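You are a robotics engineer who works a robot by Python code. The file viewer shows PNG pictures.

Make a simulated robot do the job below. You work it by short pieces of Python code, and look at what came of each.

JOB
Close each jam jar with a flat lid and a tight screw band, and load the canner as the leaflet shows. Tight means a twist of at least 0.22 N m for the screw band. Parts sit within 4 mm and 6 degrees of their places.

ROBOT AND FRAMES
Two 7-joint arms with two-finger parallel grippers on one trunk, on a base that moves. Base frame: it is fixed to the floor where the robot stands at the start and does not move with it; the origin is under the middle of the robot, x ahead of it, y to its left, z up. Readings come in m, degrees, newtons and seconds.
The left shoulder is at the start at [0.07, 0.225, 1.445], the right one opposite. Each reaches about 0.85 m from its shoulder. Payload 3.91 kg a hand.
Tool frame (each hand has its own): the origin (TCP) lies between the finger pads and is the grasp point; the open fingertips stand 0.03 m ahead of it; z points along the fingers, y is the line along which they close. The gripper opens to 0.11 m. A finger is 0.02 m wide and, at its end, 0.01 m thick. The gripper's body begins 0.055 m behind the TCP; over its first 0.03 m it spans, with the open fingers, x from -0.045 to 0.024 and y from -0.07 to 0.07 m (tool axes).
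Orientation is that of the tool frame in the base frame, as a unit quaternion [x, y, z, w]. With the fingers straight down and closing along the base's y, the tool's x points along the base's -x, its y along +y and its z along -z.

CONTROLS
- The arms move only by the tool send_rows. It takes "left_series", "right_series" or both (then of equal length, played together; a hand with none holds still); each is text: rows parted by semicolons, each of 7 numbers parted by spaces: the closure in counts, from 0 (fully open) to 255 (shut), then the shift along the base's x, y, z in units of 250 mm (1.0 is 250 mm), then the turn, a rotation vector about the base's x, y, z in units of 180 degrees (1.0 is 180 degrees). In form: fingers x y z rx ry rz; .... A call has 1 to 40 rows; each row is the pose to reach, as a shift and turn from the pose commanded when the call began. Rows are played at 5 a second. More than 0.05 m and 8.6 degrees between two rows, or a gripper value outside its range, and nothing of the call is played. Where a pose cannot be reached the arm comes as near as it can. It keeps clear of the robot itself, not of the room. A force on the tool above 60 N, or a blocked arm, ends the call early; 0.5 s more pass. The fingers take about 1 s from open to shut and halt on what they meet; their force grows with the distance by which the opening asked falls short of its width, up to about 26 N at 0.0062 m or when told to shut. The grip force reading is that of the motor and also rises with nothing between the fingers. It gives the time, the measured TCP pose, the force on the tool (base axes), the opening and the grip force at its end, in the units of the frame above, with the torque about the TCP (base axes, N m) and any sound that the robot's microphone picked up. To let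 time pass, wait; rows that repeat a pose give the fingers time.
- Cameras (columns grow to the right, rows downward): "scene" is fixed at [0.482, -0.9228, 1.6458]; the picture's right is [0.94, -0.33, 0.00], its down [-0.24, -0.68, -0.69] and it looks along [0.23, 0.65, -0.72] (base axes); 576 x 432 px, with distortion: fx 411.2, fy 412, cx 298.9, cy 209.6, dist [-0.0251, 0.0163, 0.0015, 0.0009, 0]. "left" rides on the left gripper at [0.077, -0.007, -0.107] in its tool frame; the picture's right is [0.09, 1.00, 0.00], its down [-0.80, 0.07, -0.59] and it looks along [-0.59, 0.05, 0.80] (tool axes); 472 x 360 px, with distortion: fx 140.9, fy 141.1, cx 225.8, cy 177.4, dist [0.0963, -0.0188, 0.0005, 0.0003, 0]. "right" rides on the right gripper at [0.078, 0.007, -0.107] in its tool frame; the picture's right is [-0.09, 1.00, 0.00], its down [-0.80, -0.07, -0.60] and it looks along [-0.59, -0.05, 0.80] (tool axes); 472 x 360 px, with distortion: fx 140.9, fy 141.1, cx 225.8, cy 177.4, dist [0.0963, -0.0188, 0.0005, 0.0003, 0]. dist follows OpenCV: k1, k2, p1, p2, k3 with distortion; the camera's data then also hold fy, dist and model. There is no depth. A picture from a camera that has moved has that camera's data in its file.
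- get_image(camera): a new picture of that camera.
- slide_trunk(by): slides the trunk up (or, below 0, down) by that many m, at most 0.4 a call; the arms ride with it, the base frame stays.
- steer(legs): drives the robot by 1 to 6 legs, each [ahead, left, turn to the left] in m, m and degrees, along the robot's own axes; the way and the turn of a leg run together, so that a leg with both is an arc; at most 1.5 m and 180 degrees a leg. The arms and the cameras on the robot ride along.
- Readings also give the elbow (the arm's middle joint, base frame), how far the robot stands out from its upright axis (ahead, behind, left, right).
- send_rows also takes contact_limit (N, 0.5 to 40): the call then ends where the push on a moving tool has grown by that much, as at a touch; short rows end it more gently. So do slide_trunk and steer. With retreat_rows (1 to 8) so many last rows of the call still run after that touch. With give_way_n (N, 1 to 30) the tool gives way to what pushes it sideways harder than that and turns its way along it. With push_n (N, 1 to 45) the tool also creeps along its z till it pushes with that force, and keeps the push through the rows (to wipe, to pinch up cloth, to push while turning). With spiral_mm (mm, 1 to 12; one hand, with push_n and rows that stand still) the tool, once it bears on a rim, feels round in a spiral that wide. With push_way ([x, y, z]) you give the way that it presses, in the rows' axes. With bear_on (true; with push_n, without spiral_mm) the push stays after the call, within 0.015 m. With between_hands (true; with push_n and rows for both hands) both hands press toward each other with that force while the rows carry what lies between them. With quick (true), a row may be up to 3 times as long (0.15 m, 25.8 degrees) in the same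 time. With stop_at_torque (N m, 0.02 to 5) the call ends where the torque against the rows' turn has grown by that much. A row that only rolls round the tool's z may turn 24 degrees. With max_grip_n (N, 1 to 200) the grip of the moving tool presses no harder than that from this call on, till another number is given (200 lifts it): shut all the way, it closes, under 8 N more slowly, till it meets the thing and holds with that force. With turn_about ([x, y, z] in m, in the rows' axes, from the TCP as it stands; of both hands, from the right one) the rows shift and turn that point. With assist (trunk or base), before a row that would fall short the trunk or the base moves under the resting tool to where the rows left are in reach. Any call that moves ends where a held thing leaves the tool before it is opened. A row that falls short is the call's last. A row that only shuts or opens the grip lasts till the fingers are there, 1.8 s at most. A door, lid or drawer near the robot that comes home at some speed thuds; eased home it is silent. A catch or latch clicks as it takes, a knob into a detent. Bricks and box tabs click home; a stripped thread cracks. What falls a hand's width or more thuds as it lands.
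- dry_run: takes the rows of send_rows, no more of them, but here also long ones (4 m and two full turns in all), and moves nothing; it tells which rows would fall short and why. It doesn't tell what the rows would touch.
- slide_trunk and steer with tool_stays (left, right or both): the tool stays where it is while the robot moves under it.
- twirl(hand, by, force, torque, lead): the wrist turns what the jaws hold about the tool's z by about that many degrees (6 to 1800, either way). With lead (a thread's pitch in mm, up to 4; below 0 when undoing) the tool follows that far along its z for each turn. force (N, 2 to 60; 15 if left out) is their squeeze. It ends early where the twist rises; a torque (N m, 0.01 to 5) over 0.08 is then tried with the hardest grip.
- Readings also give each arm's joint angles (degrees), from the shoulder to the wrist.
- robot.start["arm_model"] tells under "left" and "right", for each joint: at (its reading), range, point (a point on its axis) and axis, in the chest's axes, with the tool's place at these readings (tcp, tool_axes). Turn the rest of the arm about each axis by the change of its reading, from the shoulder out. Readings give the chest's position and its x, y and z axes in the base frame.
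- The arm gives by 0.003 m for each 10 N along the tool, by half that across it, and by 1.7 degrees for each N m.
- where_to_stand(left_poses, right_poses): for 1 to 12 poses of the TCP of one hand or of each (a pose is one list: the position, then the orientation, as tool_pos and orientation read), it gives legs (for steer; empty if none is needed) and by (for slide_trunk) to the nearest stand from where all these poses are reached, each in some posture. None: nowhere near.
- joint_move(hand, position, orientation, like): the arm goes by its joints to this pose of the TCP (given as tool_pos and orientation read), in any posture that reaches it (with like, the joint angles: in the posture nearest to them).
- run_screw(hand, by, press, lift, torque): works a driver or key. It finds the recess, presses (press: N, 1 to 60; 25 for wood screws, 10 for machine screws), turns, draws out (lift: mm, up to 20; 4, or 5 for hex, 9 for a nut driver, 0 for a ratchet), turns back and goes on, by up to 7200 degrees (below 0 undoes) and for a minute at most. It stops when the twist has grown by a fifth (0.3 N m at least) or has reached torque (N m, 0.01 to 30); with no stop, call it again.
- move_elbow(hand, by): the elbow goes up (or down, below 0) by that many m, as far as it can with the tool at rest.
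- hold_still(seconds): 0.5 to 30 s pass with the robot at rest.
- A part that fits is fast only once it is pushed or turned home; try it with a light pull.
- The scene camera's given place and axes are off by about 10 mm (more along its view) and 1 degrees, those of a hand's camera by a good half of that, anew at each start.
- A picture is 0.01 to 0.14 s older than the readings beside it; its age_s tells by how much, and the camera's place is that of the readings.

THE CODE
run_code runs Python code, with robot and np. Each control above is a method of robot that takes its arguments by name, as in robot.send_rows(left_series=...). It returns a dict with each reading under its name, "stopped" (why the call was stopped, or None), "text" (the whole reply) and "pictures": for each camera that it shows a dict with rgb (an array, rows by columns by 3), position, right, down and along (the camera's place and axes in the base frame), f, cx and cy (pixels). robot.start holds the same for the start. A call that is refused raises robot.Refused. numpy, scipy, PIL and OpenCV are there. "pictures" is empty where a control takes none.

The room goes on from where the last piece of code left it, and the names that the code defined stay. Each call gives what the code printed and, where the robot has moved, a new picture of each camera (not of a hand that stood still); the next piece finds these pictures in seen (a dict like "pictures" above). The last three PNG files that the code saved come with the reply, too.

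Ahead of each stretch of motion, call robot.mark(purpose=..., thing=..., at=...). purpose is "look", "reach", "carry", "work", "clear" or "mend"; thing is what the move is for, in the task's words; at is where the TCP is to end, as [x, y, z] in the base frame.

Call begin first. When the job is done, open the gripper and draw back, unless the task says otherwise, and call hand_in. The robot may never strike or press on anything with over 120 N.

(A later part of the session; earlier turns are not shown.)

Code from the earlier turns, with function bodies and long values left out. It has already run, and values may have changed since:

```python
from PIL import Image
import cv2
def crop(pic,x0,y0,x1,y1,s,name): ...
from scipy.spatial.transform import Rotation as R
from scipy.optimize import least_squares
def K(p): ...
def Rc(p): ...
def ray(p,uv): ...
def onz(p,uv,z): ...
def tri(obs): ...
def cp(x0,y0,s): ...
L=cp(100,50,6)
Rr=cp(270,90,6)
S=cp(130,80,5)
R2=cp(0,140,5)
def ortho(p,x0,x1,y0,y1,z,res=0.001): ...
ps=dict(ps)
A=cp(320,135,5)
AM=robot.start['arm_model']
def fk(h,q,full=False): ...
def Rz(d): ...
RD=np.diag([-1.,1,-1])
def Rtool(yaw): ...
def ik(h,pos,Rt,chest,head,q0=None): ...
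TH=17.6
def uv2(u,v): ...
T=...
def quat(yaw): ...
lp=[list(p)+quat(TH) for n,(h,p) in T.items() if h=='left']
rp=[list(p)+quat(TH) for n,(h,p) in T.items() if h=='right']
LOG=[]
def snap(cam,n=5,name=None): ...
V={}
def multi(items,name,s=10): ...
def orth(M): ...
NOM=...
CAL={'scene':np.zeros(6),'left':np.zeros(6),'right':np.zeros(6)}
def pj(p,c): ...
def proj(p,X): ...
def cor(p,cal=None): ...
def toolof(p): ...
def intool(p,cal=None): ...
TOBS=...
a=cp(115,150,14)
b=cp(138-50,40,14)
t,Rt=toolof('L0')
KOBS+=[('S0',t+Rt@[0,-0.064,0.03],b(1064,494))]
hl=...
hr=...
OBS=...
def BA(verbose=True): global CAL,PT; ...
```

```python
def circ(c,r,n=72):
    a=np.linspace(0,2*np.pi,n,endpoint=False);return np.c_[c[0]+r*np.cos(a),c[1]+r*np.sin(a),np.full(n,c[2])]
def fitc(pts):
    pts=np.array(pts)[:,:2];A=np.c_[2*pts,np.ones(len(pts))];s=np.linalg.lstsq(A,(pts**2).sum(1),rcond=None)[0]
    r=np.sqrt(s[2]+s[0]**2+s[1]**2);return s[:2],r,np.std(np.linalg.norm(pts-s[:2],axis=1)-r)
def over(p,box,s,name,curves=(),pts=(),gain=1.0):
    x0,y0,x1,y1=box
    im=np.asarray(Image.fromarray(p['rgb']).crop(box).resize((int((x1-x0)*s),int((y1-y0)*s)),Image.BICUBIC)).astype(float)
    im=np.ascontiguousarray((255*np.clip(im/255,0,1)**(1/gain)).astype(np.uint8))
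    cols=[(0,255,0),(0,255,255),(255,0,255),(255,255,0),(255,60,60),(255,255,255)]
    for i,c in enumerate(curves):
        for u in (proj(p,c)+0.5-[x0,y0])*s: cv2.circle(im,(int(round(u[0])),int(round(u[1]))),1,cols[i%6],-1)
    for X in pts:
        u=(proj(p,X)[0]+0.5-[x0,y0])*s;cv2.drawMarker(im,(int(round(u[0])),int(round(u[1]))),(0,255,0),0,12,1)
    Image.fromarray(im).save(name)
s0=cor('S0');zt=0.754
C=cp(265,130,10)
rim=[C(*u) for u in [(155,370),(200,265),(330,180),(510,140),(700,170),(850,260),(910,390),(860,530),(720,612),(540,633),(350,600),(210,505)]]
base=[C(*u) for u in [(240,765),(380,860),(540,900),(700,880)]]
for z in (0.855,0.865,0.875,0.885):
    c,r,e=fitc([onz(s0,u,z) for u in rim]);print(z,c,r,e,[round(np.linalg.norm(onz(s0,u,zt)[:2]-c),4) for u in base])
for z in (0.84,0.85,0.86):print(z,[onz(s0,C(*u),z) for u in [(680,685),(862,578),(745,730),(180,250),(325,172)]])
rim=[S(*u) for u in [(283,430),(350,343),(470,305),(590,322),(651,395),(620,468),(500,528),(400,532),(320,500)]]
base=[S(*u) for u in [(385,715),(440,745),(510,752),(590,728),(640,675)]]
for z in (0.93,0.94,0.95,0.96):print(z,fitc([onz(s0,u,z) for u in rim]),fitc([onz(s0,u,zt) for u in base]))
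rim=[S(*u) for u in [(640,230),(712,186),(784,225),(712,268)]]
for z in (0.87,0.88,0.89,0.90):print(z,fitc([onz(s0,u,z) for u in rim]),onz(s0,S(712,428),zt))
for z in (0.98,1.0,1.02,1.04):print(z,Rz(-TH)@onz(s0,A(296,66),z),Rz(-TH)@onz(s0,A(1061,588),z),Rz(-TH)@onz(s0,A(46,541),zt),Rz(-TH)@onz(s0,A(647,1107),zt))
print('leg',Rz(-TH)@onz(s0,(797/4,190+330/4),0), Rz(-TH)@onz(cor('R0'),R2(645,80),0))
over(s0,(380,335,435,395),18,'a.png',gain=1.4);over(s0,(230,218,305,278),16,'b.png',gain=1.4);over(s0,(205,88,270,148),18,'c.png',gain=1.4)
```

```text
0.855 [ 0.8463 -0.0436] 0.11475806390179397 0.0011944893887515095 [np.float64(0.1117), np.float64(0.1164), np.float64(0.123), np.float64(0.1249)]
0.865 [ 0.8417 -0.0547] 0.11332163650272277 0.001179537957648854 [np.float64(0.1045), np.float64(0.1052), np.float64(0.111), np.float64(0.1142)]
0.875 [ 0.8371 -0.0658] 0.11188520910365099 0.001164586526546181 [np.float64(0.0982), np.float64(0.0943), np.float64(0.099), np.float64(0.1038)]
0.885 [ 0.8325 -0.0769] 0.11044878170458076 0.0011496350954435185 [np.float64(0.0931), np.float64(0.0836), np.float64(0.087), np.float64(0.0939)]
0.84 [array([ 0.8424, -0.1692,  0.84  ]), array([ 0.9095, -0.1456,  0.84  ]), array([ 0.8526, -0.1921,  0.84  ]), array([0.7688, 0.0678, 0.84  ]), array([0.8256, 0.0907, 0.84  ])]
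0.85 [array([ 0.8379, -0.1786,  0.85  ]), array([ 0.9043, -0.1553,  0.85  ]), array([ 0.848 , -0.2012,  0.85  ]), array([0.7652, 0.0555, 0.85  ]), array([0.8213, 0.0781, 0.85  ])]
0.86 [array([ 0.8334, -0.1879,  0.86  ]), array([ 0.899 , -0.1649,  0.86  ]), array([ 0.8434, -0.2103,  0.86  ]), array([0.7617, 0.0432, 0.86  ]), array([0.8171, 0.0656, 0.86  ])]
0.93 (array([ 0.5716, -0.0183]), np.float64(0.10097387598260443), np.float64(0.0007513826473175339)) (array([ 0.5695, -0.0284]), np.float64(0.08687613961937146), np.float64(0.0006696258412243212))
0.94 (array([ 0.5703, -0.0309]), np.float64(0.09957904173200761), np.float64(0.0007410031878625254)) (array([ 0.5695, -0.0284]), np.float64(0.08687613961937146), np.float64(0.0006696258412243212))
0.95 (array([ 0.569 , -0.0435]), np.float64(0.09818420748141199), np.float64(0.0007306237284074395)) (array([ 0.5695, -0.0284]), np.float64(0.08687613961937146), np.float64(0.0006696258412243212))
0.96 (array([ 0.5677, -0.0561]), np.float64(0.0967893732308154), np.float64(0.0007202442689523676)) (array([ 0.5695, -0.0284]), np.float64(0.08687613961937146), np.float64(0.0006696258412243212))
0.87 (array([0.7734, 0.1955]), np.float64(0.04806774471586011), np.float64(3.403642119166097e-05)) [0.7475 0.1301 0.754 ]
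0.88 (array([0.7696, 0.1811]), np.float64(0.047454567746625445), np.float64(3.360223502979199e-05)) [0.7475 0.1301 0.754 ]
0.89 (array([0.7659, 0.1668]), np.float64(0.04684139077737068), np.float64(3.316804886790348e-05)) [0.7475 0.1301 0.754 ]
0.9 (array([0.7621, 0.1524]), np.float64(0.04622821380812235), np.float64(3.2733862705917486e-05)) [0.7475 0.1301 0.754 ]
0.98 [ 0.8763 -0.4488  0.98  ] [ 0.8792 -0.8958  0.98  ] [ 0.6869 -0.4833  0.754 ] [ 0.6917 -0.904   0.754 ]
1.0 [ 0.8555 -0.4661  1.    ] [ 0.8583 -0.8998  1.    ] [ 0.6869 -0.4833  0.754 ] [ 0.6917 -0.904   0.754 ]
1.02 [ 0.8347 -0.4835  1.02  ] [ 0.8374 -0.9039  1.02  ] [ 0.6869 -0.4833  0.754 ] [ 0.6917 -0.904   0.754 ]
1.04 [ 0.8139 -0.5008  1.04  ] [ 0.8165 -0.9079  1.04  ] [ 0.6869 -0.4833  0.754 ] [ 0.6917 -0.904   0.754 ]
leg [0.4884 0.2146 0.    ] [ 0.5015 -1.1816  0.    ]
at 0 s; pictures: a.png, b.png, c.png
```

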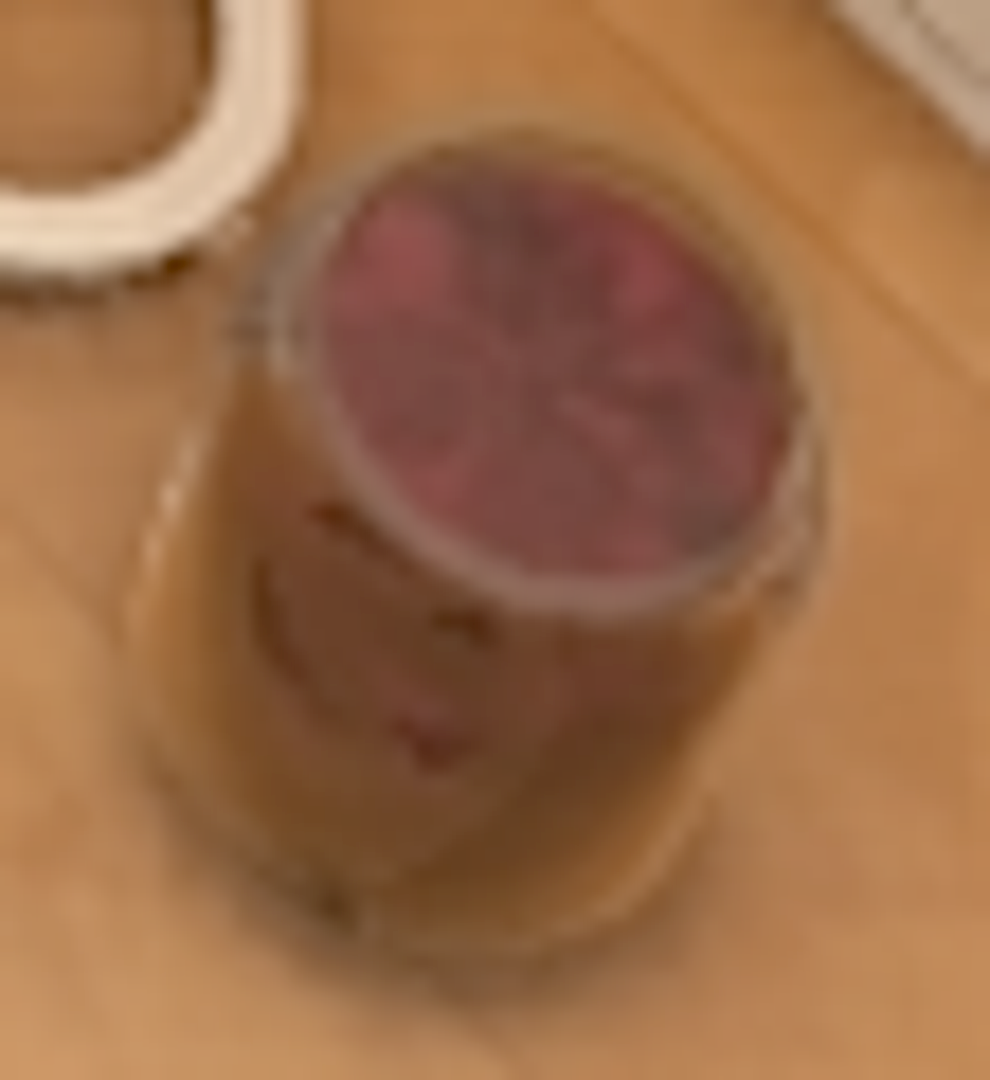

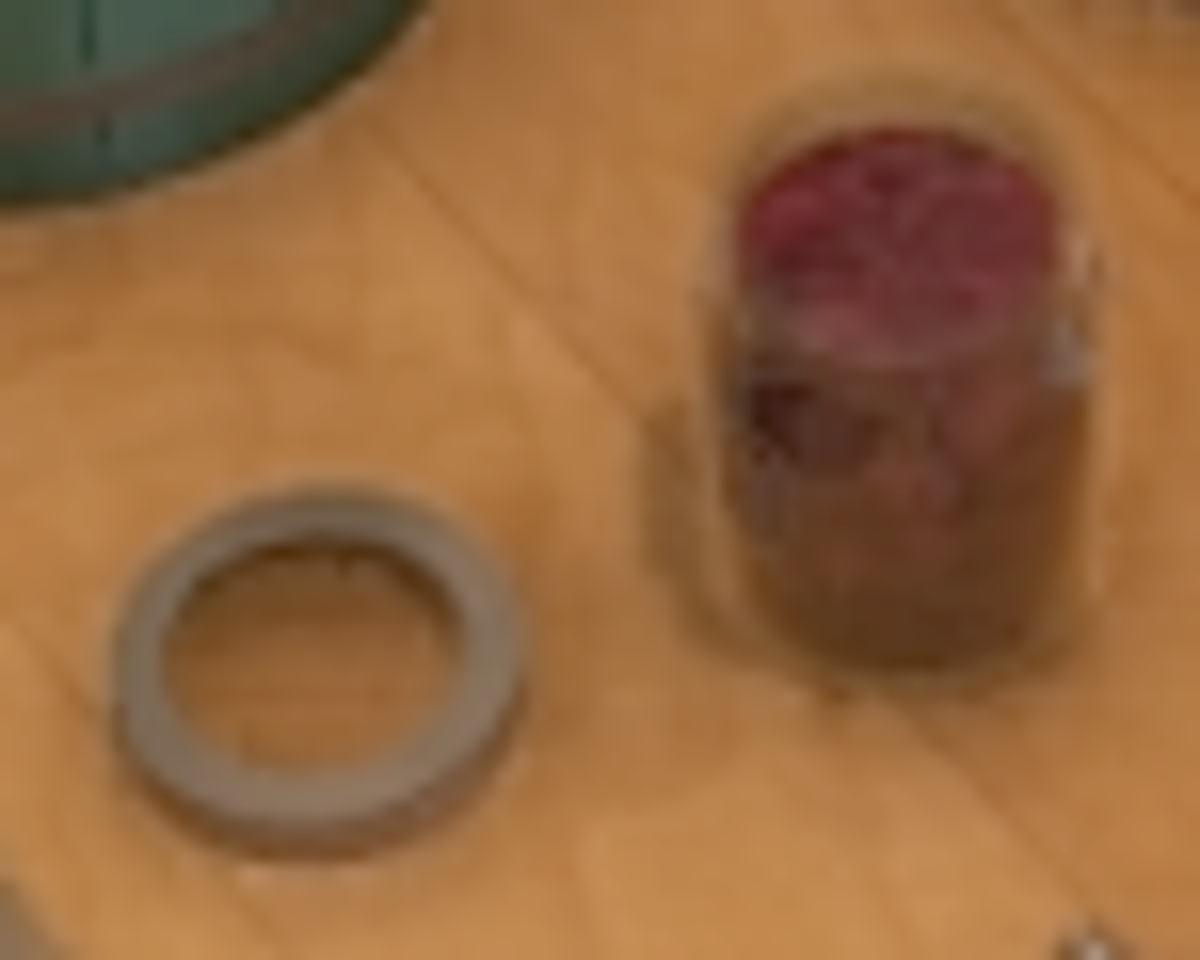

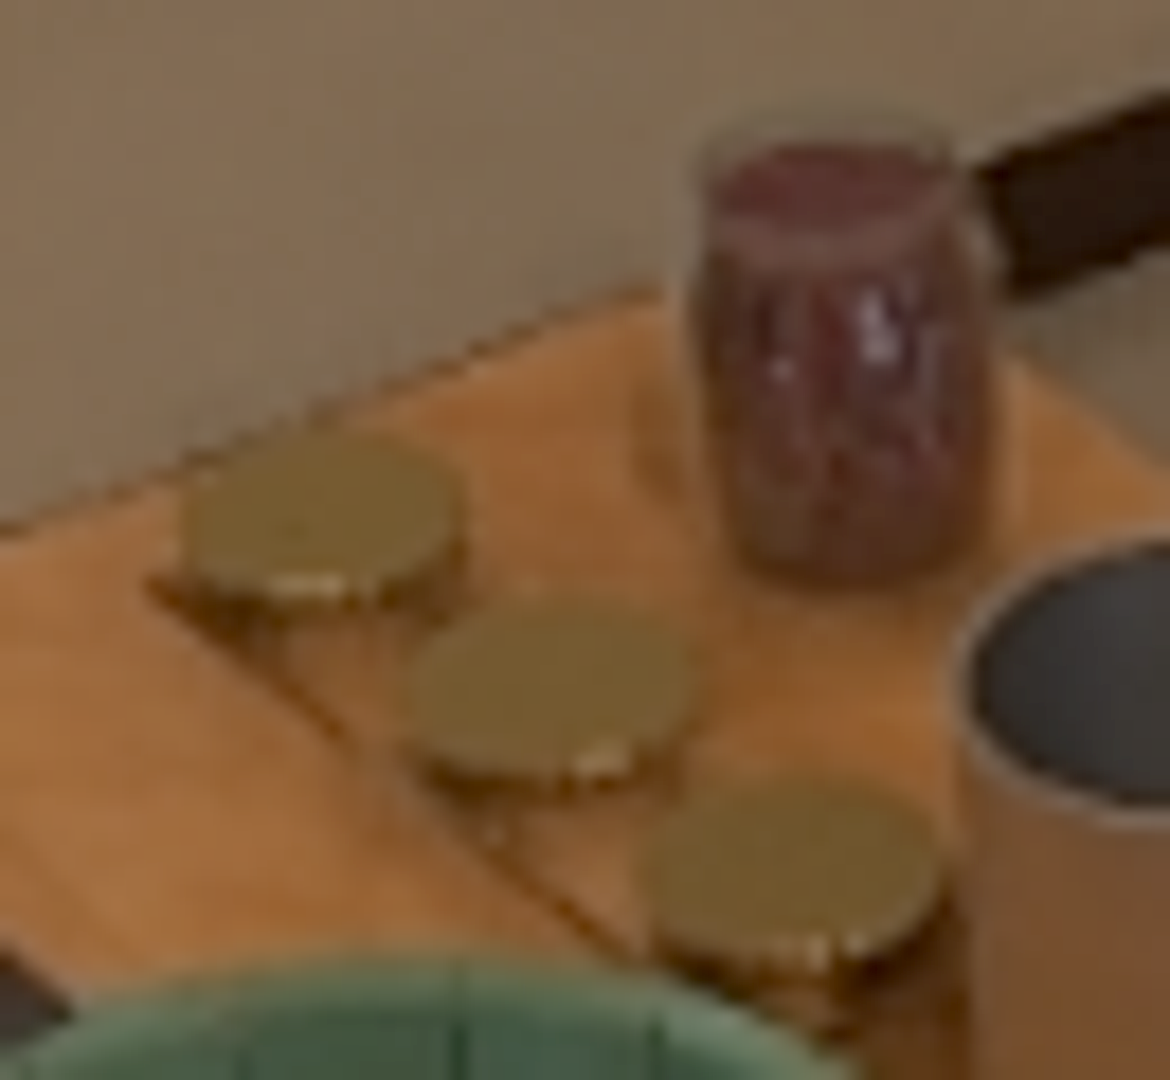

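```python
print(robot.where_to_stand(left_poses=[[0.89,-0.04,0.87]+quat(20),[0.76,0.435,0.85]+quat(40),[0.515,0.242,0.9]+quat(20)],right_poses=[[0.8,-0.02,0.87]+quat(0),[0.814,-0.656,0.85]+quat(0)])['text'])
def rod(a,t):
    Kx=np.array([[0,-a[2],a[1]],[a[2],0,-a[0]],[-a[1],a[0],0]]);return np.eye(3)+np.sin(t)*Kx+(1-np.cos(t))*Kx@Kx
MD={h:dict(ax=np.array(AM[h]['axis'])/np.linalg.norm(AM[h]['axis'],axis=1)[:,None],pt=np.array(AM[h]['point']),at=np.array(AM[h]['at']),rg=np.array(AM[h]['range']),tcp=np.array(AM[h]['tcp']),ta=orth(np.array(AM[h]['tool_axes']).T)) for h in AM}
def fkj(h,q):
    m=MD[h];Rm=np.eye(3);t=np.zeros(3);ps_=np.zeros((7,3));ax=np.zeros((7,3));d=np.radians(q-m['at'])
    for i in range(7):
        p=m['pt'][i];ps_[i]=Rm@p+t;ax[i]=Rm@m['ax'][i];Ri=rod(m['ax'][i],d[i]);t=Rm@(p-Ri@p)+t;Rm=Rm@Ri
    pos=Rm@m['tcp']+t
    return pos,Rm@m['ta'],ps_,np.r_[np.cross(ax,pos-ps_).T,ax.T]
def ik2(h,pos,Rt,chest,head,q0,it=40):
    m=MD[h];rg=m['rg'];Rb=Rz(head);p=Rb.T@(np.array(pos)-chest);Rl=Rb.T@Rt;mid=rg.mean(1);half=(rg[:,1]-rg[:,0])/2;q=np.array(q0,float)
    for k in range(it):
        a,b,pts,J=fkj(h,q);e=np.r_[p-a,0.3*R.from_matrix(Rl@b.T).as_rotvec()];J[3:]*=0.3
        Ji=J.T@np.linalg.inv(J@J.T+1e-4*np.eye(6));x=(q-mid)/half
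        dq=Ji@e-(np.eye(7)-Ji@J)@(x**7/np.radians(half))*(0.3 if k<it-6 else 0)
        dq*=min(1,0.3/max(1e-9,np.abs(dq).max()));q=np.clip(q+np.degrees(dq),rg[:,0],rg[:,1])
    return q,np.linalg.norm(e)*1000,np.min(half-np.abs(q-mid)),Rb@pts[3]+chest
PC=np.array([0.841,-0.055]);pk={k:PC+0.0526*Rz(a)[:2,0] for k,a in (('F',20),('L',140),('R',260))}
T=[('rack','left',[0.515,0.242,0.9],5),('potup','left',[*PC,1.05],20),('F','left',[*pk['F'],0.865],20),('F+','left',[*pk['F'],0.865],70),('F-','left',[*pk['F'],0.865],-30),('Fup','left',[*pk['F'],1.02],20),('lR','left',[*pk['R'],0.88],-60),('lR2','left',[*pk['R'],0.88],40),('jar3','left',[0.76,0.435,0.85],20),('band3','left',[0.80,0.31,0.786],60),('lid3','left',[0.645,0.447,0.80],70),
   ('jar1','right',[0.677,-0.25,0.85],20),('band1','right',[0.573,-0.246,0.786],20),('band1up','right',[0.59,-0.246,0.92],20),('jar2','right',[0.814,-0.65,0.85],0),('jar2up','right',[0.75,-0.45,1.0],0),('R+','right',[*pk['R'],0.865],130),('R-','right',[*pk['R'],0.865],30),('L+','right',[*pk['L'],0.865],10),('L-','right',[*pk['L'],0.865],-90),('Lup','right',[*pk['L'],1.02],-20)]
seeds=[[30,15,-25,70,-35,-75,50],[80,30,-95,80,-70,0,130]]
for (u,v,zc,hd) in [(0.28,-0.25,1.35,10),(0.30,-0.24,1.38,10),(0.30,-0.22,1.38,5)]:
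    c=np.r_[uv2(u,v),zc];print(u,v,zc,hd,c)
    for n,h,p,y in T:
        rs=[ik2(h,p,Rtool(y),c,hd,s) for s in seeds]
        print('  %-7s'%n,' | '.join('%s e%.0f m%.0f z%.2f'%(np.round(q).astype(int),e,mg,el[2]) for q,e,mg,el in rs))
```

```text
legs: [[0.45, -0.075, 0.0]]
by: -0.1
0.28 -0.25 1.35 10 [ 0.3425 -0.1536  1.35  ]
  rack    [-20 -23  44 125 -25 -95 -29] e9 m0 z1.08 | [  54   91 -100  123  -49  -23  109] e0 m21 z1.34
  potup   [  26  -11  -24   88    3 -115   34] e11 m0 z1.10 | [  99    8 -111   78  -73   13  170] e0 m2 z1.39
  F       [ 35  -8 -19  47 -35 -81  66] e0 m15 z1.12 | [ 68  -8 -98  25 -68  -5 134] e0 m15 z1.24
  F+      [ 31 -11 -19  52 -11 -84  92] e0 m12 z1.11 | [ 54  -5 -47  28 -66 -53 156] e0 m16 z1.19
  F-      [ 42  -6 -25  40 -51 -75  33] e0 m17 z1.14 | [  71   -8 -111   29  -65    6   92] e0 m15 z1.25
  Fup     [  32  -14  -14   74  -12 -109   41] e0 m6 z1.12 | [  93    3 -112   59  -73   14  158] e0 m11 z1.36
  lR      [ 30 -11 -24  56 -59 -86  15] e0 m12 z1.11 | [  74   -5 -110   53  -66   -2   81] e0 m18 z1.26
  lR2     [ 22 -12 -26  66 -20 -91  79] e0 m11 z1.09 | [ 60  -3 -80  48 -76 -29 164] e0 m8 z1.20
  jar3    [ 32  29  17  38 -50 -72  28] e0 m34 z1.14 | [  66   43 -104   32  -58   15   96] e0 m26 z1.25
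  band3   [ 26  15  10  45 -30 -71  63] e0 m38 z1.10 | [ 56  30 -85  30 -58  -3 137] e0 m26 z1.20
  lid3    [ 11  22  38  57 -42 -75  59] e0 m40 z1.08 | [ 46  61 -84  53 -52   3 142] e0 m30 z1.24
  jar1    [-20   2  -4 110 -47 -90  42] e0 m25 z1.06 | [  58   43 -101  108  -63  -32  139] e0 m21 z1.22
  band1   [-20  31 -35 109 -37 -70  70] e0 m35 z1.10 | [ 37  42 -98 107 -51 -49 130] e0 m33 z1.16
  band1up [-38   3 -10 132 -41 -96  41] e0 m12 z1.10 | [  70   40 -113  130  -71  -34  166] e0 m6 z1.26
  jar2    [ 11  23  48  62 -59 -83  17] e0 m25 z1.09 | [ 59  72 -98  65 -51   7  96] e0 m33 z1.29
  jar2up  [  -5   -5   27  123   -5 -115  -13] e7 m0 z1.05 | [  84   82 -101  118  -75   -9  135] e0 m9 z1.34
  R+      [ 39   4 -41  56 -81 -63  -7] e0 m3 z1.13 | [  75    8 -114   65  -61   -3   29] e0 m23 z1.27
  R-      [ 20  -6 -16  68 -50 -89  47] e0 m17 z1.08 | [  71    9 -105   63  -66   -9  125] e0 m18 z1.25
  L+      [ 23 -11 -28  62 -35 -87  66] e0 m12 z1.09 | [ 65  -5 -96  49 -71 -16 143] e0 m13 z1.22
  L-      [ 19 -14 -34  65  16 -89 120] e0 m9 z1.08 | [ 20 -12 -30  65 -19 -89 151] e0 m11 z1.08
  Lup     [  23  -14  -33   85    5 -112   61] e0 m3 z1.09 | [ 78   1 -86  68 -84 -13 172] e83 m0 z1.29
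0.3 -0.24 1.38 10 [ 0.3585 -0.1381  1.38  ]
  rack    [-20 -23  50 121 -52 -89  -8] e18 m0 z1.11 | [  48   88 -102  122  -42  -27  107] e0 m22 z1.36
  potup   [  22  -11  -26   89    0 -113   38] e0 m2 z1.12 | [  94    8 -108   79  -73    7  171] e0 m1 z1.39
  F       [ 34  -8 -24  45 -33 -77  67] e0 m15 z1.15 | [ 63 -10 -95  23 -66 -10 131] e0 m13 z1.25
  F+      [ 29 -11 -22  49 -11 -80  95] e0 m12 z1.13 | [ 49  -5 -46  29 -60 -54 152] e0 m18 z1.20
  F-      [ 40  -6 -30  39 -48 -70  33] e0 m17 z1.16 | [  67  -10 -109   26  -63    2   91] e0 m13 z1.26
  Fup     [  28  -14  -16   74  -16 -106   46] e0 m9 z1.13 | [  88    3 -108   60  -73    8  159] e0 m11 z1.37
  lR      [ 31  -9 -33  53 -58 -78  20] e0 m14 z1.14 | [  69   -7 -108   50  -65   -7   78] e0 m16 z1.27
  lR2     [ 20 -11 -30  63 -21 -86  83] e0 m12 z1.11 | [ 53  -4 -72  45 -73 -39 157] e0 m11 z1.21
  jar3    [ 27  28  15  40 -50 -68  30] e0 m34 z1.16 | [  62   45 -101   37  -55   11   98] e0 m29 z1.27
  band3   [ 23  15   7  44 -28 -67  64] e0 m38 z1.12 | [ 51  30 -83  30 -55  -6 137] e0 m28 z1.21
  lid3    [  7  21  35  56 -41 -70  60] e0 m43 z1.11 | [ 41  60 -83  54 -48   2 143] e0 m29 z1.26
  jar1    [-21  10  -7 107 -51 -82  50] e0 m33 z1.10 | [ 50  46 -99 106 -58 -36 132] e0 m26 z1.23
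  band1   [-18  36 -42 105 -28 -64  68] e0 m39 z1.14 | [  33   44 -101  104  -40  -49  121] e0 m40 z1.18
  band1up [-39   8  -8 129 -50 -89  51] e0 m15 z1.14 | [  57   46 -107  127  -69  -43  156] e0 m15 z1.25
  jar2    [  7  29  41  55 -60 -71  22] e0 m24 z1.13 | [ 53  70 -99  60 -46   9  95] e0 m38 z1.31
  jar2up  [  -8   -9   33  122  -10 -111  -15] e0 m4 z1.08 | [ 74  85 -97 117 -70 -12 130] e0 m14 z1.36
  R+      [ 34   7 -42  59 -75 -62 -12] e0 m9 z1.14 | [  71   10 -113   66  -59   -7   28] e0 m25 z1.28
  R-      [ 18  -2 -20  69 -50 -84  49] e0 m21 z1.10 | [  66   12 -103   64  -64  -13  122] e0 m20 z1.26
  L+      [ 20  -8 -31  63 -36 -84  68] e0 m15 z1.11 | [ 60  -2 -94  52 -68 -21 141] e0 m16 z1.23
  L-      [ 15 -12 -34  66  16 -85 120] e0 m11 z1.10 | [ 17  -9 -32  66 -16 -85 149] e0 m14 z1.10
  Lup     [  17  -12  -33   89    0 -110   64] e0 m5 z1.11 | [ 72   4 -83  73 -84 -19 172] e83 m0 z1.29
0.3 -0.22 1.38 5 [ 0.3525 -0.119   1.38  ]
  rack    [-21 -23  56 123 -58 -87  -2] e50 m0 z1.11 | [  44   90 -103  125  -37  -29  110] e0 m19 z1.37
  potup   [  21  -10  -23   91    0 -114   41] e0 m1 z1.11 | [  91   12 -105   80  -76    4  172] e8 m0 z1.38
  F       [ 31  -6 -21  49 -33 -79  68] e0 m17 z1.14 | [ 63  -3 -91  31 -66 -13 136] e0 m18 z1.24
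  F+      [ 27  -9 -19  53  -9 -82  95] e0 m14 z1.13 | [ 45  -2 -39  36 -60 -60 153] e0 m19 z1.18
  F-      [ 37  -3 -27  43 -49 -72  36] e0 m20 z1.15 | [  67   -3 -106   34  -63   -1   95] e0 m20 z1.26
  Fup     [  27  -12  -14   77  -15 -107   48] e0 m8 z1.13 | [  88    8 -108   64  -73    6  162] e0 m10 z1.37
  lR      [ 29  -7 -30  56 -58 -80  22] e0 m16 z1.13 | [  69   -3 -108   53  -64   -6   83] e0 m20 z1.27
  lR2     [ 19 -10 -28  65 -19 -87  84] e0 m13 z1.11 | [ 51  -1 -69  47 -74 -41 160] e0 m10 z1.20
  jar3    [ 19  28  25  48 -53 -71  33] e0 m31 z1.14 | [ 59  54 -98  48 -53   8 103] e0 m31 z1.28
  band3   [ 17  15  13  51 -30 -69  66] e0 m38 z1.11 | [ 47  38 -78  42 -55  -9 142] e0 m29 z1.22
  lid3    [  1  19  42  62 -42 -71  62] e0 m42 z1.10 | [ 36  67 -82  62 -43   2 149] e0 m23 z1.27
  jar1    [-17   8  -7 104 -51 -83  46] e0 m31 z1.09 | [  53   43 -101  103  -59  -33  128] e0 m25 z1.24
  band1   [-17  35 -40 104 -32 -64  64] e0 m40 z1.13 | [  36   43 -102  102  -42  -46  117] e0 m42 z1.19
  band1up [-37   5  -6 127 -48 -90  41] e0 m17 z1.13 | [  60   46 -108  126  -68  -40  150] e0 m16 z1.26
  jar2    [ 16  33  28  46 -57 -67  22] e0 m27 z1.15 | [  57   61 -100   49  -50   11   89] e0 m34 z1.29
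  jar2up  [  -3   -7   30  117  -14 -111  -12] e0 m4 z1.08 | [  80   78 -102  112  -70  -10  127] e0 m14 z1.36
  R+      [ 37   4 -44  55 -73 -61 -18] e0 m11 z1.15 | [  71    5 -113   61  -60   -5   23] e0 m24 z1.27
  R-      [ 22  -3 -23  64 -50 -82  47] e0 m20 z1.11 | [  66    7 -104   59  -64  -12  117] e0 m20 z1.26
  L+      [ 23 -10 -33  59 -37 -82  66] e0 m13 z1.12 | [ 60  -6 -95  47 -68 -20 136] e0 m16 z1.23
  L-      [ 16 -14 -35  63  12 -85 120] e0 m9 z1.11 | [ 19 -11 -33  63 -18 -84 148] e0 m12 z1.11
  Lup     [  19  -13  -34   86    0 -109   61] e0 m6 z1.11 | [ 74   0 -86  69 -84 -17 172] e61 m0 z1.30
at 0 s; pictures: scene
```

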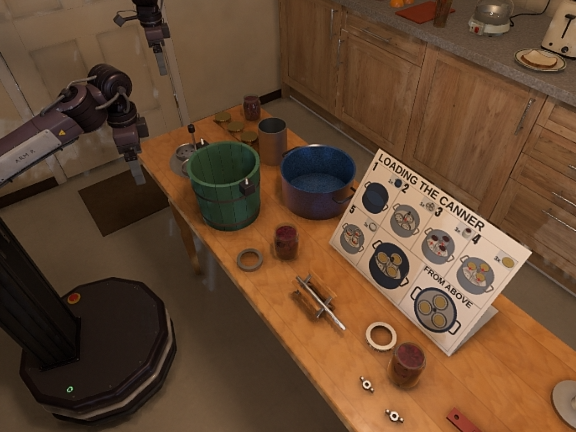

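```python
CMD={}
for h,k in (('left','L0'),('right','R0')):
    t,Rt=toolof(k);CMD[h]=dict(p=(t+np.array(robot.start[h+'_tool_pos']))/2,yaw=0.0,w=0.11)
def cnt(w): return int(np.clip(round(255*(1-w/0.11)),0,255))
def plan(h,wps,v=0.035,wv=7.0,blend=0.04,acc=0.012):
    c=CMD[h];cur=np.r_[c['p'],c['yaw'],c['w']];W=[cur]
    for w in wps:
        w=list(w)+[None]*(5-len(w));W.append(np.array([W[-1][i] if w[i] is None else w[i] for i in range(5)],float))
    def ds(a,b): return max(np.linalg.norm(a[:3]-b[:3]),abs(a[3]-b[3])*v/wv,1e-7)
    D=[W[0]]
    for i in range(1,len(W)-1):
        la,lb=ds(W[i-1],W[i]),ds(W[i],W[i+1]);a=W[i]+(W[i-1]-W[i])*min(0.5,blend/la);b=W[i]+(W[i+1]-W[i])*min(0.5,blend/lb)
        for t in np.linspace(0,1,15): D.append((1-t)**2*a+2*t*(1-t)*W[i]+t*t*b)
    D.append(W[-1]);D=np.array(D);s=np.r_[0,np.cumsum([ds(D[i],D[i+1]) for i in range(len(D)-1)])]
    n=1
    while True:
        st=np.minimum(v,np.minimum(np.arange(1,n+1),np.arange(n,0,-1)-0.4)*acc)
        if st.sum()>=s[-1]: break
        n+=1
    ss=np.cumsum(st)*s[-1]/st.sum()
    return np.array([np.interp(ss,s,D[:,j]) for j in range(5)]).T
def text(h,rows):
    c=CMD[h];return '; '.join('%d %.5f %.5f %.5f 0 0 %.5f'%(cnt(r[4]),*((r[:3]-c['p'])/0.25),(r[3]-c['yaw'])/180) for r in rows)
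def yawof(Rt): M=Rt@RD;return np.degrees(np.arctan2(M[1,0],M[0,0]))
def show(r,hs):
    global last
    last=r
    print('t',r['time'],'stopped:',r['stopped'],{k:r[k] for k in r if k not in robot.start and k!='pictures'})
    for h in hs:
        Rt=R.from_quat(r[h+'_orientation']).as_matrix()
        print(' ',h,'pos',r[h+'_tool_pos'],'cmd',CMD[h]['p'],'yaw %.1f/%.1f'%(yawof(Rt),CMD[h]['yaw']),'tilt',np.round(np.degrees(Rt[:2,2]),1),'F',r[h+'_wrist_force'],'M',r[h+'_ft_torque'],'w',r[h+'_width'],'g',r[h+'_gripper_force'],'q',r[h+'_joint angles'],'el',r[h+'_elbow'],'chest',r['chest position'])
def send(rows,quiet=False,**kw):
    n=max(len(x) for x in rows.values());rows={h:np.vstack([x]+[x[-1:]]*(n-len(x))) for h,x in rows.items()}
    for i in range(0,n,40):
        part={h:x[i:i+40] for h,x in rows.items()}
        r=robot.send_rows(**{h+'_series':text(h,x) for h,x in part.items()},**kw)
        for h,x in part.items():
            CMD[h]=dict(p=x[-1,:3].copy(),yaw=x[-1,3],w=x[-1,4])
            if r['stopped']:
                y=yawof(R.from_quat(r[h+'_orientation']).as_matrix());y+=360*round((CMD[h]['yaw']-y)/360)
                mv=np.ptp(x[:,:3],axis=0)>1e-5
                CMD[h]['p'][mv]=np.array(r[h+'_tool_pos'])[mv]
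                if np.ptp(x[:,3])>0.01: CMD[h]['yaw']=y
        LOG.append(({h:dict(CMD[h]) for h in CMD},{k:v for k,v in r.items() if k!='pictures'}))
        if r['stopped']: break
    show(r,rows.keys());return r
def go(h,*wps,v=0.035,wv=7.0,blend=0.04,acc=0.012,**kw): return send({h:plan(h,wps,v,wv,blend,acc)},**kw)
def dry(h,*wps,**k):
    rows=plan(h,wps,**k);r=robot.dry_run(**{h+'_series':text(h,rows[:40])});print(len(rows),r['text']);return r
def grip(h,w,**kw):
    c=CMD[h];return send({h:np.array([np.r_[c['p'],c['yaw'],w]])},**kw)
def look(h,name):
    p=snap(h,name=name);t,Rt=toolof(p);p['cmd']=dict(CMD[h]);p['read']=(last[h+'_tool_pos'],last[h+'_orientation']);print(name,'tool by cam',t,'yaw %.2f'%yawof(Rt),'tilt',np.round(np.degrees(Rt[:2,2]),2));return cor(name)
dry('left',[0.5143,0.2411,1.0,-30,0.06],[None,None,0.95])
robot.mark(purpose='reach',thing='canner rack',at=[0.5143,0.2411,0.90])
r=go('left',[0.5143,0.2411,1.0,-30,0.06],[None,None,0.95])
print(r['text'])
p=look('left','L1');over(p,(110,20,340,215),5,'a.png',pts=[PT[n] for n in PT if n!='band1'],gain=0.7)
```

```text
9 every row is in reach
t 3.0 stopped: None {"left joints allow a turn about the tool's z of": [290.0, -90.0]}
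  left pos [0.5116, 0.2391, 0.9516] cmd [0.5143 0.2411 0.95  ] yaw -30.0/-30.0 tilt [-0.3 -0.2] F [-0.2, -0.6, 0.5] M [-0.01, 0.0, 0.02] w 0.06 g 0.2 q [65.5, 36.7, -94.5, 69.7, -65.0, -11.6, 91.2] el [0.2971, 0.3848, 1.3391] chest [0.0045, 0.0005, 1.4452]
time: 3.0
left_tool_pos: [0.5116, 0.2391, 0.9516]
left_orientation: [0.259, 0.966, -0.002, -0.002]
left_wrist_force: [-0.2, -0.6, 0.5]
left_ft_torque: [-0.01, 0.0, 0.02]
left_width: 0.06
left_gripper_force: 0.2
left_joint angles: [65.5, 36.7, -94.5, 69.7, -65.0, -11.6, 91.2]
left_elbow: [0.2971, 0.3848, 1.3391]
right_tool_pos: [0.3641, -0.0892, 1.0553]
right_orientation: [0.0, 1.0, 0.0, -0.001]
right_wrist_force: [0.0, -0.2, -1.3]
right_ft_torque: [-0.01, 0.01, 0.0]
right_width: 0.11
right_gripper_force: 0.1
right_joint angles: [-9.3, -0.5, -20.4, 117.9, -11.2, -109.6, 30.7]
right_elbow: [0.0414, -0.2176, 1.148]
left joints allow a turn about the tool's z of: [290.0, -90.0]
trunk travel left (down, up): [-0.94, 0.0]
robot x, y, heading: [0.0002, -0.0036, -0.1]
stands out: [0.577, 0.265, 0.459, 0.283]
chest position: [0.0045, 0.0005, 1.4452]
chest axes: [[1.0, 0.0, -0.0034], [0.0, 1.0, -0.0009], [0.0034, 0.0009, 1.0]]
L1 tool by cam [0.5135 0.2388 0.9499] yaw -30.03 tilt [-0.35 -0.04]
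at 3 s; pictures: scene, left, a.png
```

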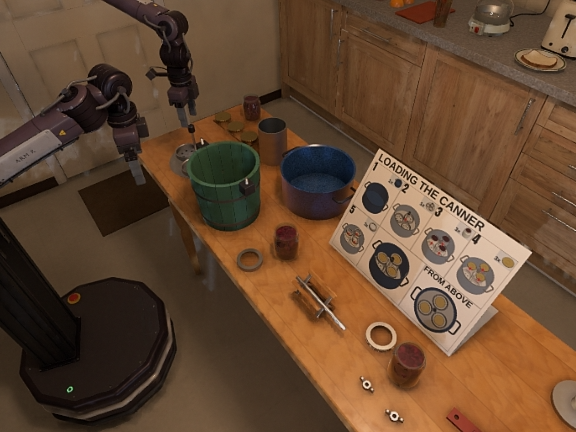

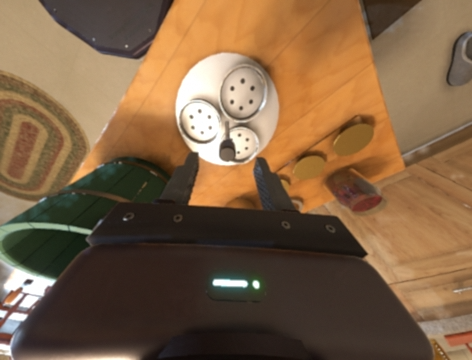

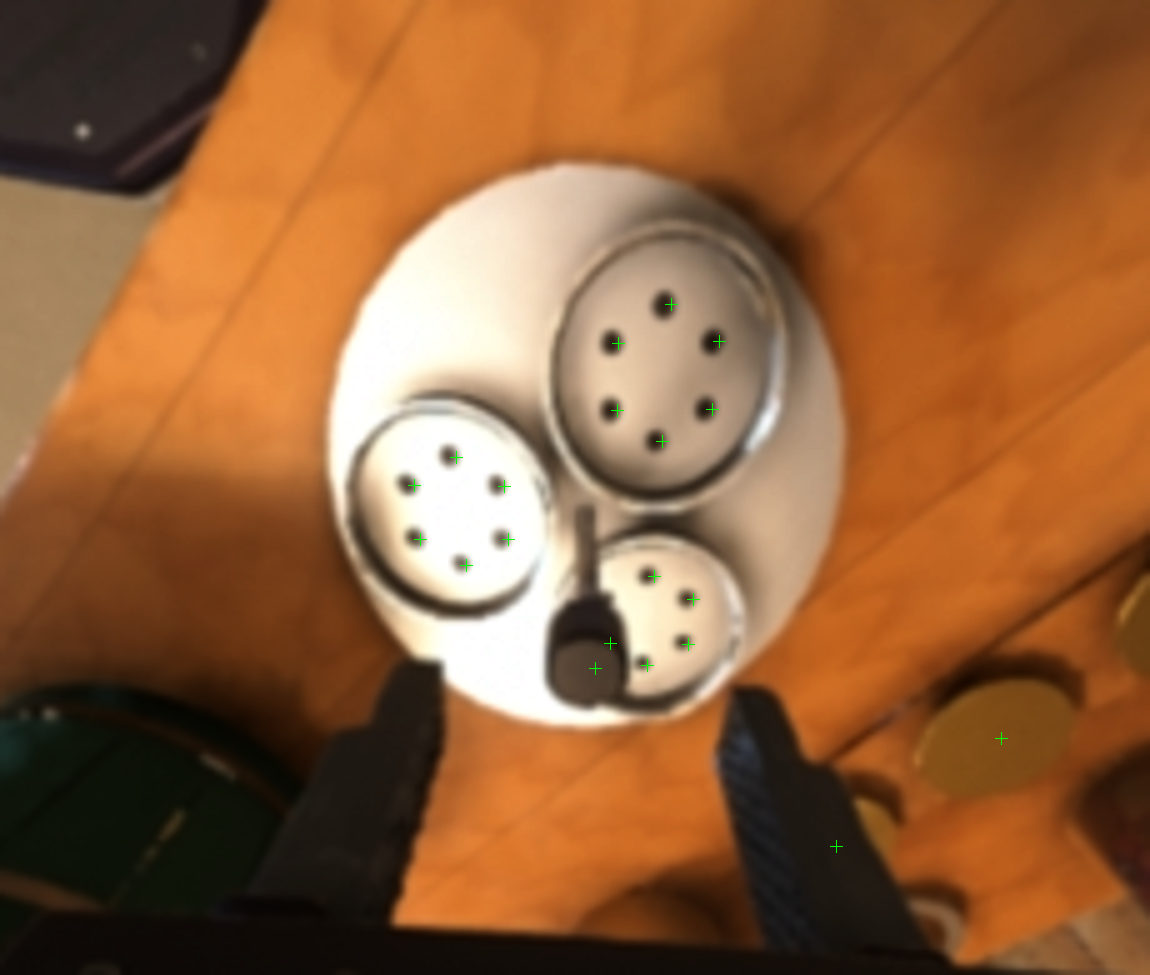

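```python
def blob(p,uv,rad=3,dark=True):
    g=p['rgb'].astype(float).mean(2);u=np.array(uv,float)
    for it in range(5):
        x0,y0=int(round(u[0])),int(round(u[1]));ys,xs=np.mgrid[y0-rad-1:y0+rad+2,x0-rad-1:x0+rad+2];w=g[ys,xs];d=np.hypot(xs-u[0],ys-u[1])
        bg=np.median(w[(d>rad-0.5)&(d<rad+1)]);w=(bg-w) if dark else (w-bg);w=w*(d<=rad+0.3);w=np.clip(w-0.25*w.max(),0,None);u=np.array([(w*xs).sum(),(w*ys).sum()])/w.sum()
    return u
OBS=[(v,n,tuple(blob(V[v],uv,2)),0.2) if (len(n)==2) else (v,n,uv,s) for v,n,uv,s in OBS]
p=cor('L1');a=cp(110,20,5)
for n in PT:
    if len(n)==2 and n not in('C5','C4'): OBS.append(('L1',n,tuple(blob(p,proj(p,PT[n])[0]-[1.3,0],3)),0.2))
OBS+=[('L1','knob',a(587,673),0.5),('L1','lid2',a(996,738),0.7)]
TOBS+=[('L1',[0.01,-0.03,0.03],a(444,660)),('L1',[0.01,0.03,0.03],a(732,685)),('L1',[-0.01,0.03,0.03],a(714,760))]
DV={}
def cor(p,cal=None,dv=None):
    name=p if isinstance(p,str) else None
    if name: p=V[p]
    c=(cal or CAL)[p['cam']];R0=orth(Rc(p));q=dict(p);pos=np.array(p['position'])
    d=(DV if dv is None else dv).get(name)
    if d is not None: R0=R.from_rotvec(d[:3]).as_matrix()@R0;pos=pos+d[3:]
    q['position']=pos+R0@c[3:];R1=R0@R.from_rotvec(c[:3]).as_matrix()
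    q['right'],q['down'],q['along']=R1.T;return q
ZOBS=[]
def BA(verbose=True):
    global CAL,PT,DV
    names=sorted({o[1] for o in OBS if sum(1 for k in OBS if k[1]==o[1])>1})
    X0=[tri([(cor(v),uv) for v,n,uv,s in OBS if n==m])[0] for m in names]
    cams=['scene','left','right'];idx={n:i for i,n in enumerate(names)}
    views=sorted({o[0] for o in OBS});byv={v:[o for o in OBS if o[0]==v and o[1] in idx] for v in views}
    byv={v:(np.array([idx[o[1]] for o in l]),np.array([o[2] for o in l]),np.array([o[3] for o in l])) for v,l in byv.items() if l}
    hv=[v for v in byv if V[v]['cam']!='scene'];o=18+6*len(hv)
    TB={c:([t[0] for t in TOBS if V[t[0]]['cam']==c][0],np.array([t[1] for t in TOBS if V[t[0]]['cam']==c]),np.array([t[2] for t in TOBS if V[t[0]]['cam']==c])) for c in cams[1:]}
    def f(x):
        cal={c:x[6*i:6*i+6] for i,c in enumerate(cams)};dv=dict(zip(hv,x[18:o].reshape(-1,6)));X=x[o:].reshape(-1,3);r=[]
        for v,(ii,uv,s) in byv.items(): r.append(((proj(cor(v,cal,dv),X[ii])-uv)/s[:,None]).ravel())
        for v,Xt,uv in TB.values(): r.append(((proj(intool(v,cal),Xt)-uv)/0.6).ravel())
        for v,Xw,uv in KOBS: r.append((proj(cor(v,cal),Xw)[0]-uv)/0.9)
        for n,z,s in ZOBS: r.append([(X[idx[n],2]-z)/s])
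        r+=[x[:3]/0.015,x[3:6]/[0.008,0.008,0.02],x[6:9]/0.009,x[9:12]/[0.004,0.004,0.01],x[12:15]/0.009,x[15:18]/[0.004,0.004,0.01],(x[18:o].reshape(-1,6)/([0.002]*3+[0.001]*3)).ravel()]
        return np.concatenate(r)
    x0=np.r_[np.concatenate([CAL[c] for c in cams]),np.ravel([DV.get(v,np.zeros(6)) for v in hv]),np.ravel(X0)]
    s=least_squares(f,x0,loss='soft_l1',f_scale=2,x_scale=0.01,max_nfev=15)
    CAL={c:s.x[6*i:6*i+6] for i,c in enumerate(cams)};PT=dict(zip(names,s.x[o:].reshape(-1,3)));DV.update(dict(zip(hv,s.x[18:o].reshape(-1,6))))
    sd=np.sqrt(np.diag(np.linalg.inv(s.jac.T@s.jac)))
    for i,c in enumerate(cams): print(c,np.round(np.degrees(CAL[c][:3]),2),np.round(CAL[c][3:]*1000,1),'sd',np.round(np.degrees(sd[6*i:6*i+3]),2),np.round(sd[6*i+3:6*i+6]*1000,1))
    print('rms',np.sqrt(np.mean(s.fun**2)),{v:np.round(DV[v][3:]*1000,1).tolist() for v in hv})
    for v,n,uv,sg in OBS:
        if n in PT:
            e=proj(cor(v),PT[n])[0]-uv
            if np.abs(e).max()>2.5*sg: print(' outlier',v,n,e)
    if verbose:
        for n in names:
            if len(n)>2 or n[1]=='1': print(n,PT[n],np.round(sd[o+3*idx[n]:o+3+3*idx[n]]*1000,1))
        print([np.round(proj(intool(v),Xt)[0]-uv,1).tolist() for v,Xt,uv in TOBS],[np.round(proj(cor(v),Xt)[0]-uv,1).tolist() for v,Xt,uv in KOBS])
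BA()
from scipy.ndimage import map_coordinates
def edges(p,c,r,angs=None,w=0.004,ch=None,sign=0):
    # subpixel edge points near a circle
    g=p['rgb'].astype(float);out=[]
    if ch is not None: g=(g@np.array(ch,float))[...,None]
    for A_ in np.radians(np.arange(0,360,5) if angs is None else angs):
        rr=np.linspace(r-w,r+w,41);X=np.c_[c[0]+rr*np.cos(A_),c[1]+rr*np.sin(A_),np.full(41,c[2])];uv=proj(p,X)
        x0,y0=np.maximum(np.floor(uv.min(0)).astype(int)-5,0);x1,y1=np.ceil(uv.max(0)).astype(int)+6
        prof=np.array([map_coordinates(g[y0:y1,x0:x1,k],[uv[:,1]-y0,uv[:,0]-x0],order=3,mode='nearest') for k in range(g.shape[2])])
        d=np.gradient(prof,axis=1);d=np.linalg.norm(d,axis=0) if sign==0 else sign*d.sum(0);i=np.argmax(d)
        if 1<i<39: out.append(uv[i])
    return np.array(out)
def rfit(p,uvs,z,r=None):
    X=np.array([onz(p,u,z) for u in uvs])[:,:2];c,r0,e=fitc(X)
    s=least_squares(lambda x:np.linalg.norm(X-x[:2],axis=1)-(r or x[2]),np.r_[c,r0],loss='cauchy',f_scale=0.0004)
    return np.r_[s.x[:2],z],round(float(r or s.x[2]),4),round(float(np.median(np.abs(s.fun))),5),len(X)
p=cor('L1');zr=np.mean([PT[n][2] for n in PT if len(n)==2]);print('rack floor',zr)
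cA=np.mean([PT['A%d'%i] for i in range(6)],0);cB=np.mean([PT['B%d'%i] for i in range(6)],0);cC=(PT['C1']+PT['C4']+PT['C2']+PT['C5'])/4;cR=(cA+cB+cC)/3
print(cR,[(np.linalg.norm(c-cR),np.degrees(np.arctan2(*(c-cR)[1::-1]))) for c in (cA,cB,cC)])
print('plate',rfit(p,edges(p,cR,0.1,w=0.008),zr))
print('knob in tool',onz(intool('L1'),a(587,673),0.95-PT['knob'][2]))
kz=PT['knob']
over(p,(165,45,290,175),9,'a.png',curves=[circ(cR,0.098),circ(kz,0.01,20),circ(kz-[0,0,0.025],0.01,20),circ(cB+[0,0,0.014],0.04),circ(cB,0.036)],gain=0.9)
```

```text
scene [ 0.2  -0.16  0.45] [  2.1  -1.  -16.3] sd [0.25 0.28 0.36] [ 6.7  5.1 10.6]
left [ 0.24  0.03 -0.06] [-0.8 -2.1  2. ] sd [0.3  0.3  0.18] [0.9 0.9 0.8]
right [-0.04  0.28  0.16] [ 1.2 -1.5 12.6] sd [0.31 0.23 0.19] [0.7 0.9 0.8]
rms 0.38686368344945077 {'L0': [-0.2, -0.7, 0.1], 'L1': [0.3, 0.8, 0.2], 'R0': [-0.1, 0.2, 0.2]}
A1 [0.4749 0.2007 0.7584] [1.4 1.3 2. ]
B1 [0.4666 0.2909 0.7588] [1.4 1.3 2.2]
C1 [0.5489 0.2531 0.7583] [1.6 1.4 2.2]
band1 [ 0.5723 -0.2474  0.7716] [3.  2.6 3.8]
cfar [0.7851 0.5633 0.7548] [5.1 4.8 5.1]
jam3 [0.7607 0.4342 0.8383] [4.3 4.2 4.1]
knob [0.5146 0.2396 0.8976] [1.1 1.  1.5]
lid1 [0.7089 0.2864 0.7783] [2.8 2.3 3.2]
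lid2 [0.6762 0.3663 0.778 ] [2.6 2.2 3. ]
lid3 [0.6454 0.4458 0.7765] [2.6 2.8 3.3]
[[0.0, -0.4], [0.2, 0.3], [-0.1, -0.3], [-0.0, 0.4], [-0.2, -0.2], [0.5, 0.3], [-0.3, -0.4], [0.1, 0.2], [0.3, 0.0], [-0.2, -0.3], [-0.4, 0.4]] [[0.0, -0.1], [-0.2, -1.3]]
rack floor 0.7585807274953863
[0.515  0.2398 0.7586] [(np.float64(0.052224710342203565), np.float64(-114.78938831178453)), (np.float64(0.052241713117822976), np.float64(125.12152156324856)), (np.float64(0.05216267914496586), np.float64(5.149918112350916))]
plate (array([0.515 , 0.2397, 0.7586]), 0.0992, 9e-05, 69)
knob in tool [-0.0015  0.0006  0.0524]
at 3 s; pictures: a.png
```

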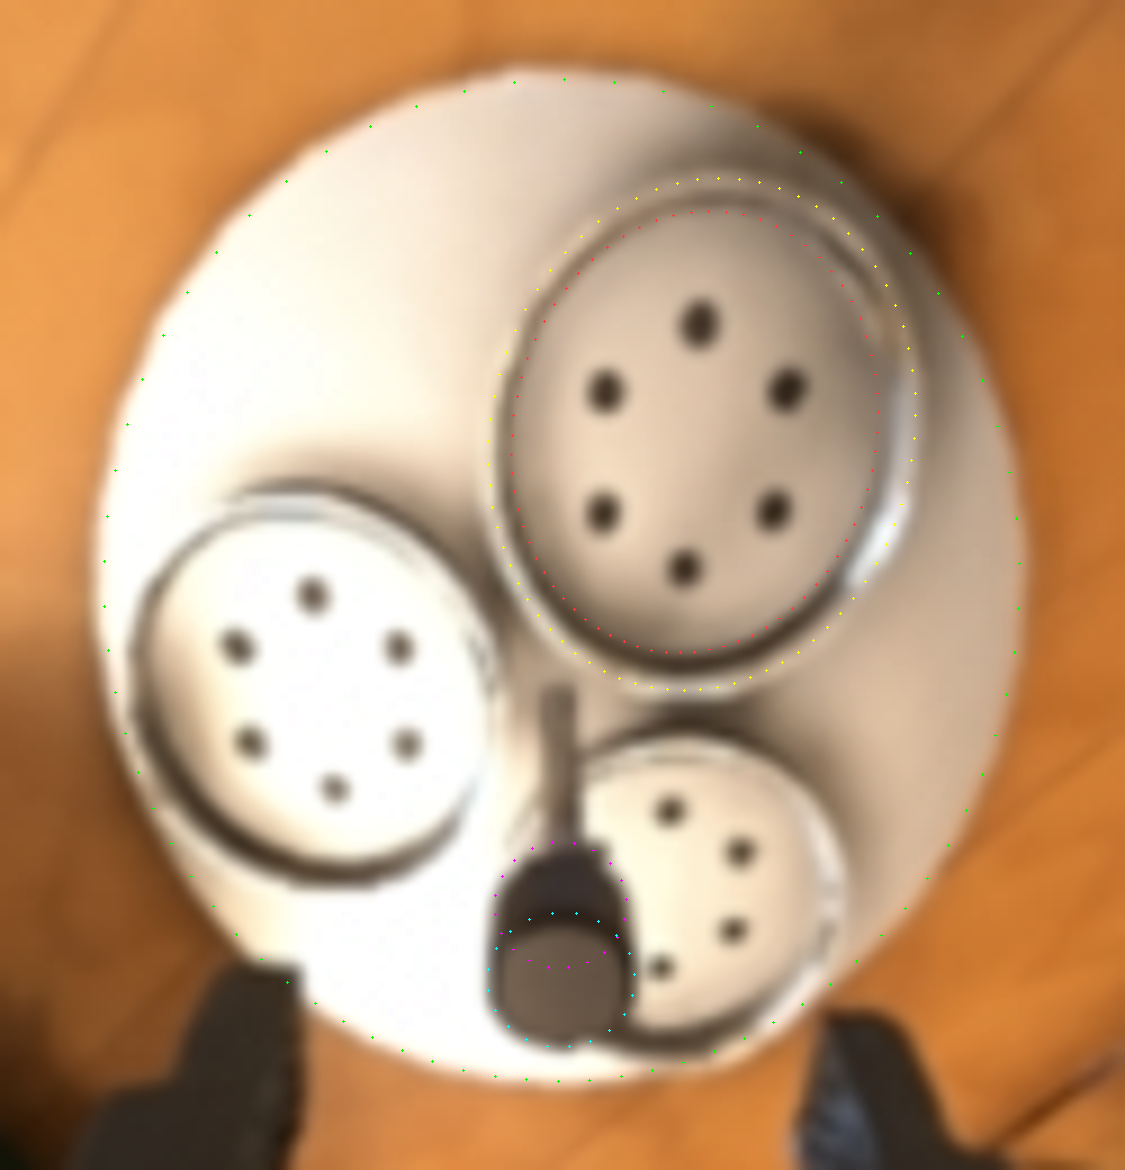

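```python
r=go('left',[0.5158,0.2409,0.892,None,0.04],v=0.025)
r=grip('left',0.0)
p=look('left','L2')
if 0.014<r['left_width']<0.024:
    robot.mark(purpose='carry',thing='canner rack',at=[0.841,-0.055,0.896])
    r=go('left',[None,None,0.97],[0.52,0.2409,1.11,-20],v=0.03,acc=0.008)
    p=look('left','L3')
```

```text
t 4.7 stopped: None {"left joints allow a turn about the tool's z of": [290.0, -250.0]}
  left pos [0.5124, 0.2386, 0.8917] cmd [0.5158 0.2409 0.892 ] yaw -29.9/-30.0 tilt [-0.3 -0.1] F [-0.1, -0.2, -0.5] M [0.0, 0.03, 0.01] w 0.0391 g 0.1 q [61.2, 30.8, -98.3, 58.5, -57.3, -9.2, 87.0] el [0.3029, 0.3637, 1.3121] chest [0.0057, 0.0017, 1.444]
t 5.2 stopped: None {'left_mean force': [0.4, -0.42, 0.19], 'right_mean force': [-0.03, -0.01, -0.37], "left joints allow a turn about the tool's z of": [290.0, -250.0]}
  left pos [0.5132, 0.2394, 0.8921] cmd [0.5158 0.2409 0.892 ] yaw -29.9/-30.0 tilt [-0.3 -0.1] F [0.1, 0.4, 0.1] M [0.04, -0.03, -0.01] w 0.0218 g 26.3 q [61.3, 30.7, -98.3, 58.3, -57.5, -9.1, 86.9] el [0.305, 0.3603, 1.3131] chest [0.0058, 0.0017, 1.444]
L2 tool by cam [0.5133 0.2403 0.8921] yaw -29.89 tilt [-0.18 -0.09]
t 6.6 stopped: stopped in row 6 (left hand): the held thing left the tool; the commanded pose is now the measured one {"left joints allow a turn about the tool's z of": [290.0, -80.0], 'stopped in row 6 (left hand)': 'the held thing left the tool; the commanded pose is now the measured one'}
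  left pos [0.5152, 0.2399, 1.0009] cmd [0.5152 0.2409 1.0009] yaw -28.0/-28.0 tilt [ 0.1 -0.1] F [0.0, -0.2, 0.3] M [0.04, -0.03, 0.01] w 0.0001 g 20.1 q [70.3, 40.3, -93.3, 76.8, -70.6, -10.9, 97.0] el [0.2956, 0.4044, 1.3648] chest [0.0064, 0.0003, 1.4449]
L3 tool by cam [0.5148 0.241  1.0008] yaw -28.16 tilt [ 0.08 -0.05]
at 7 s; pictures: scene, left
```

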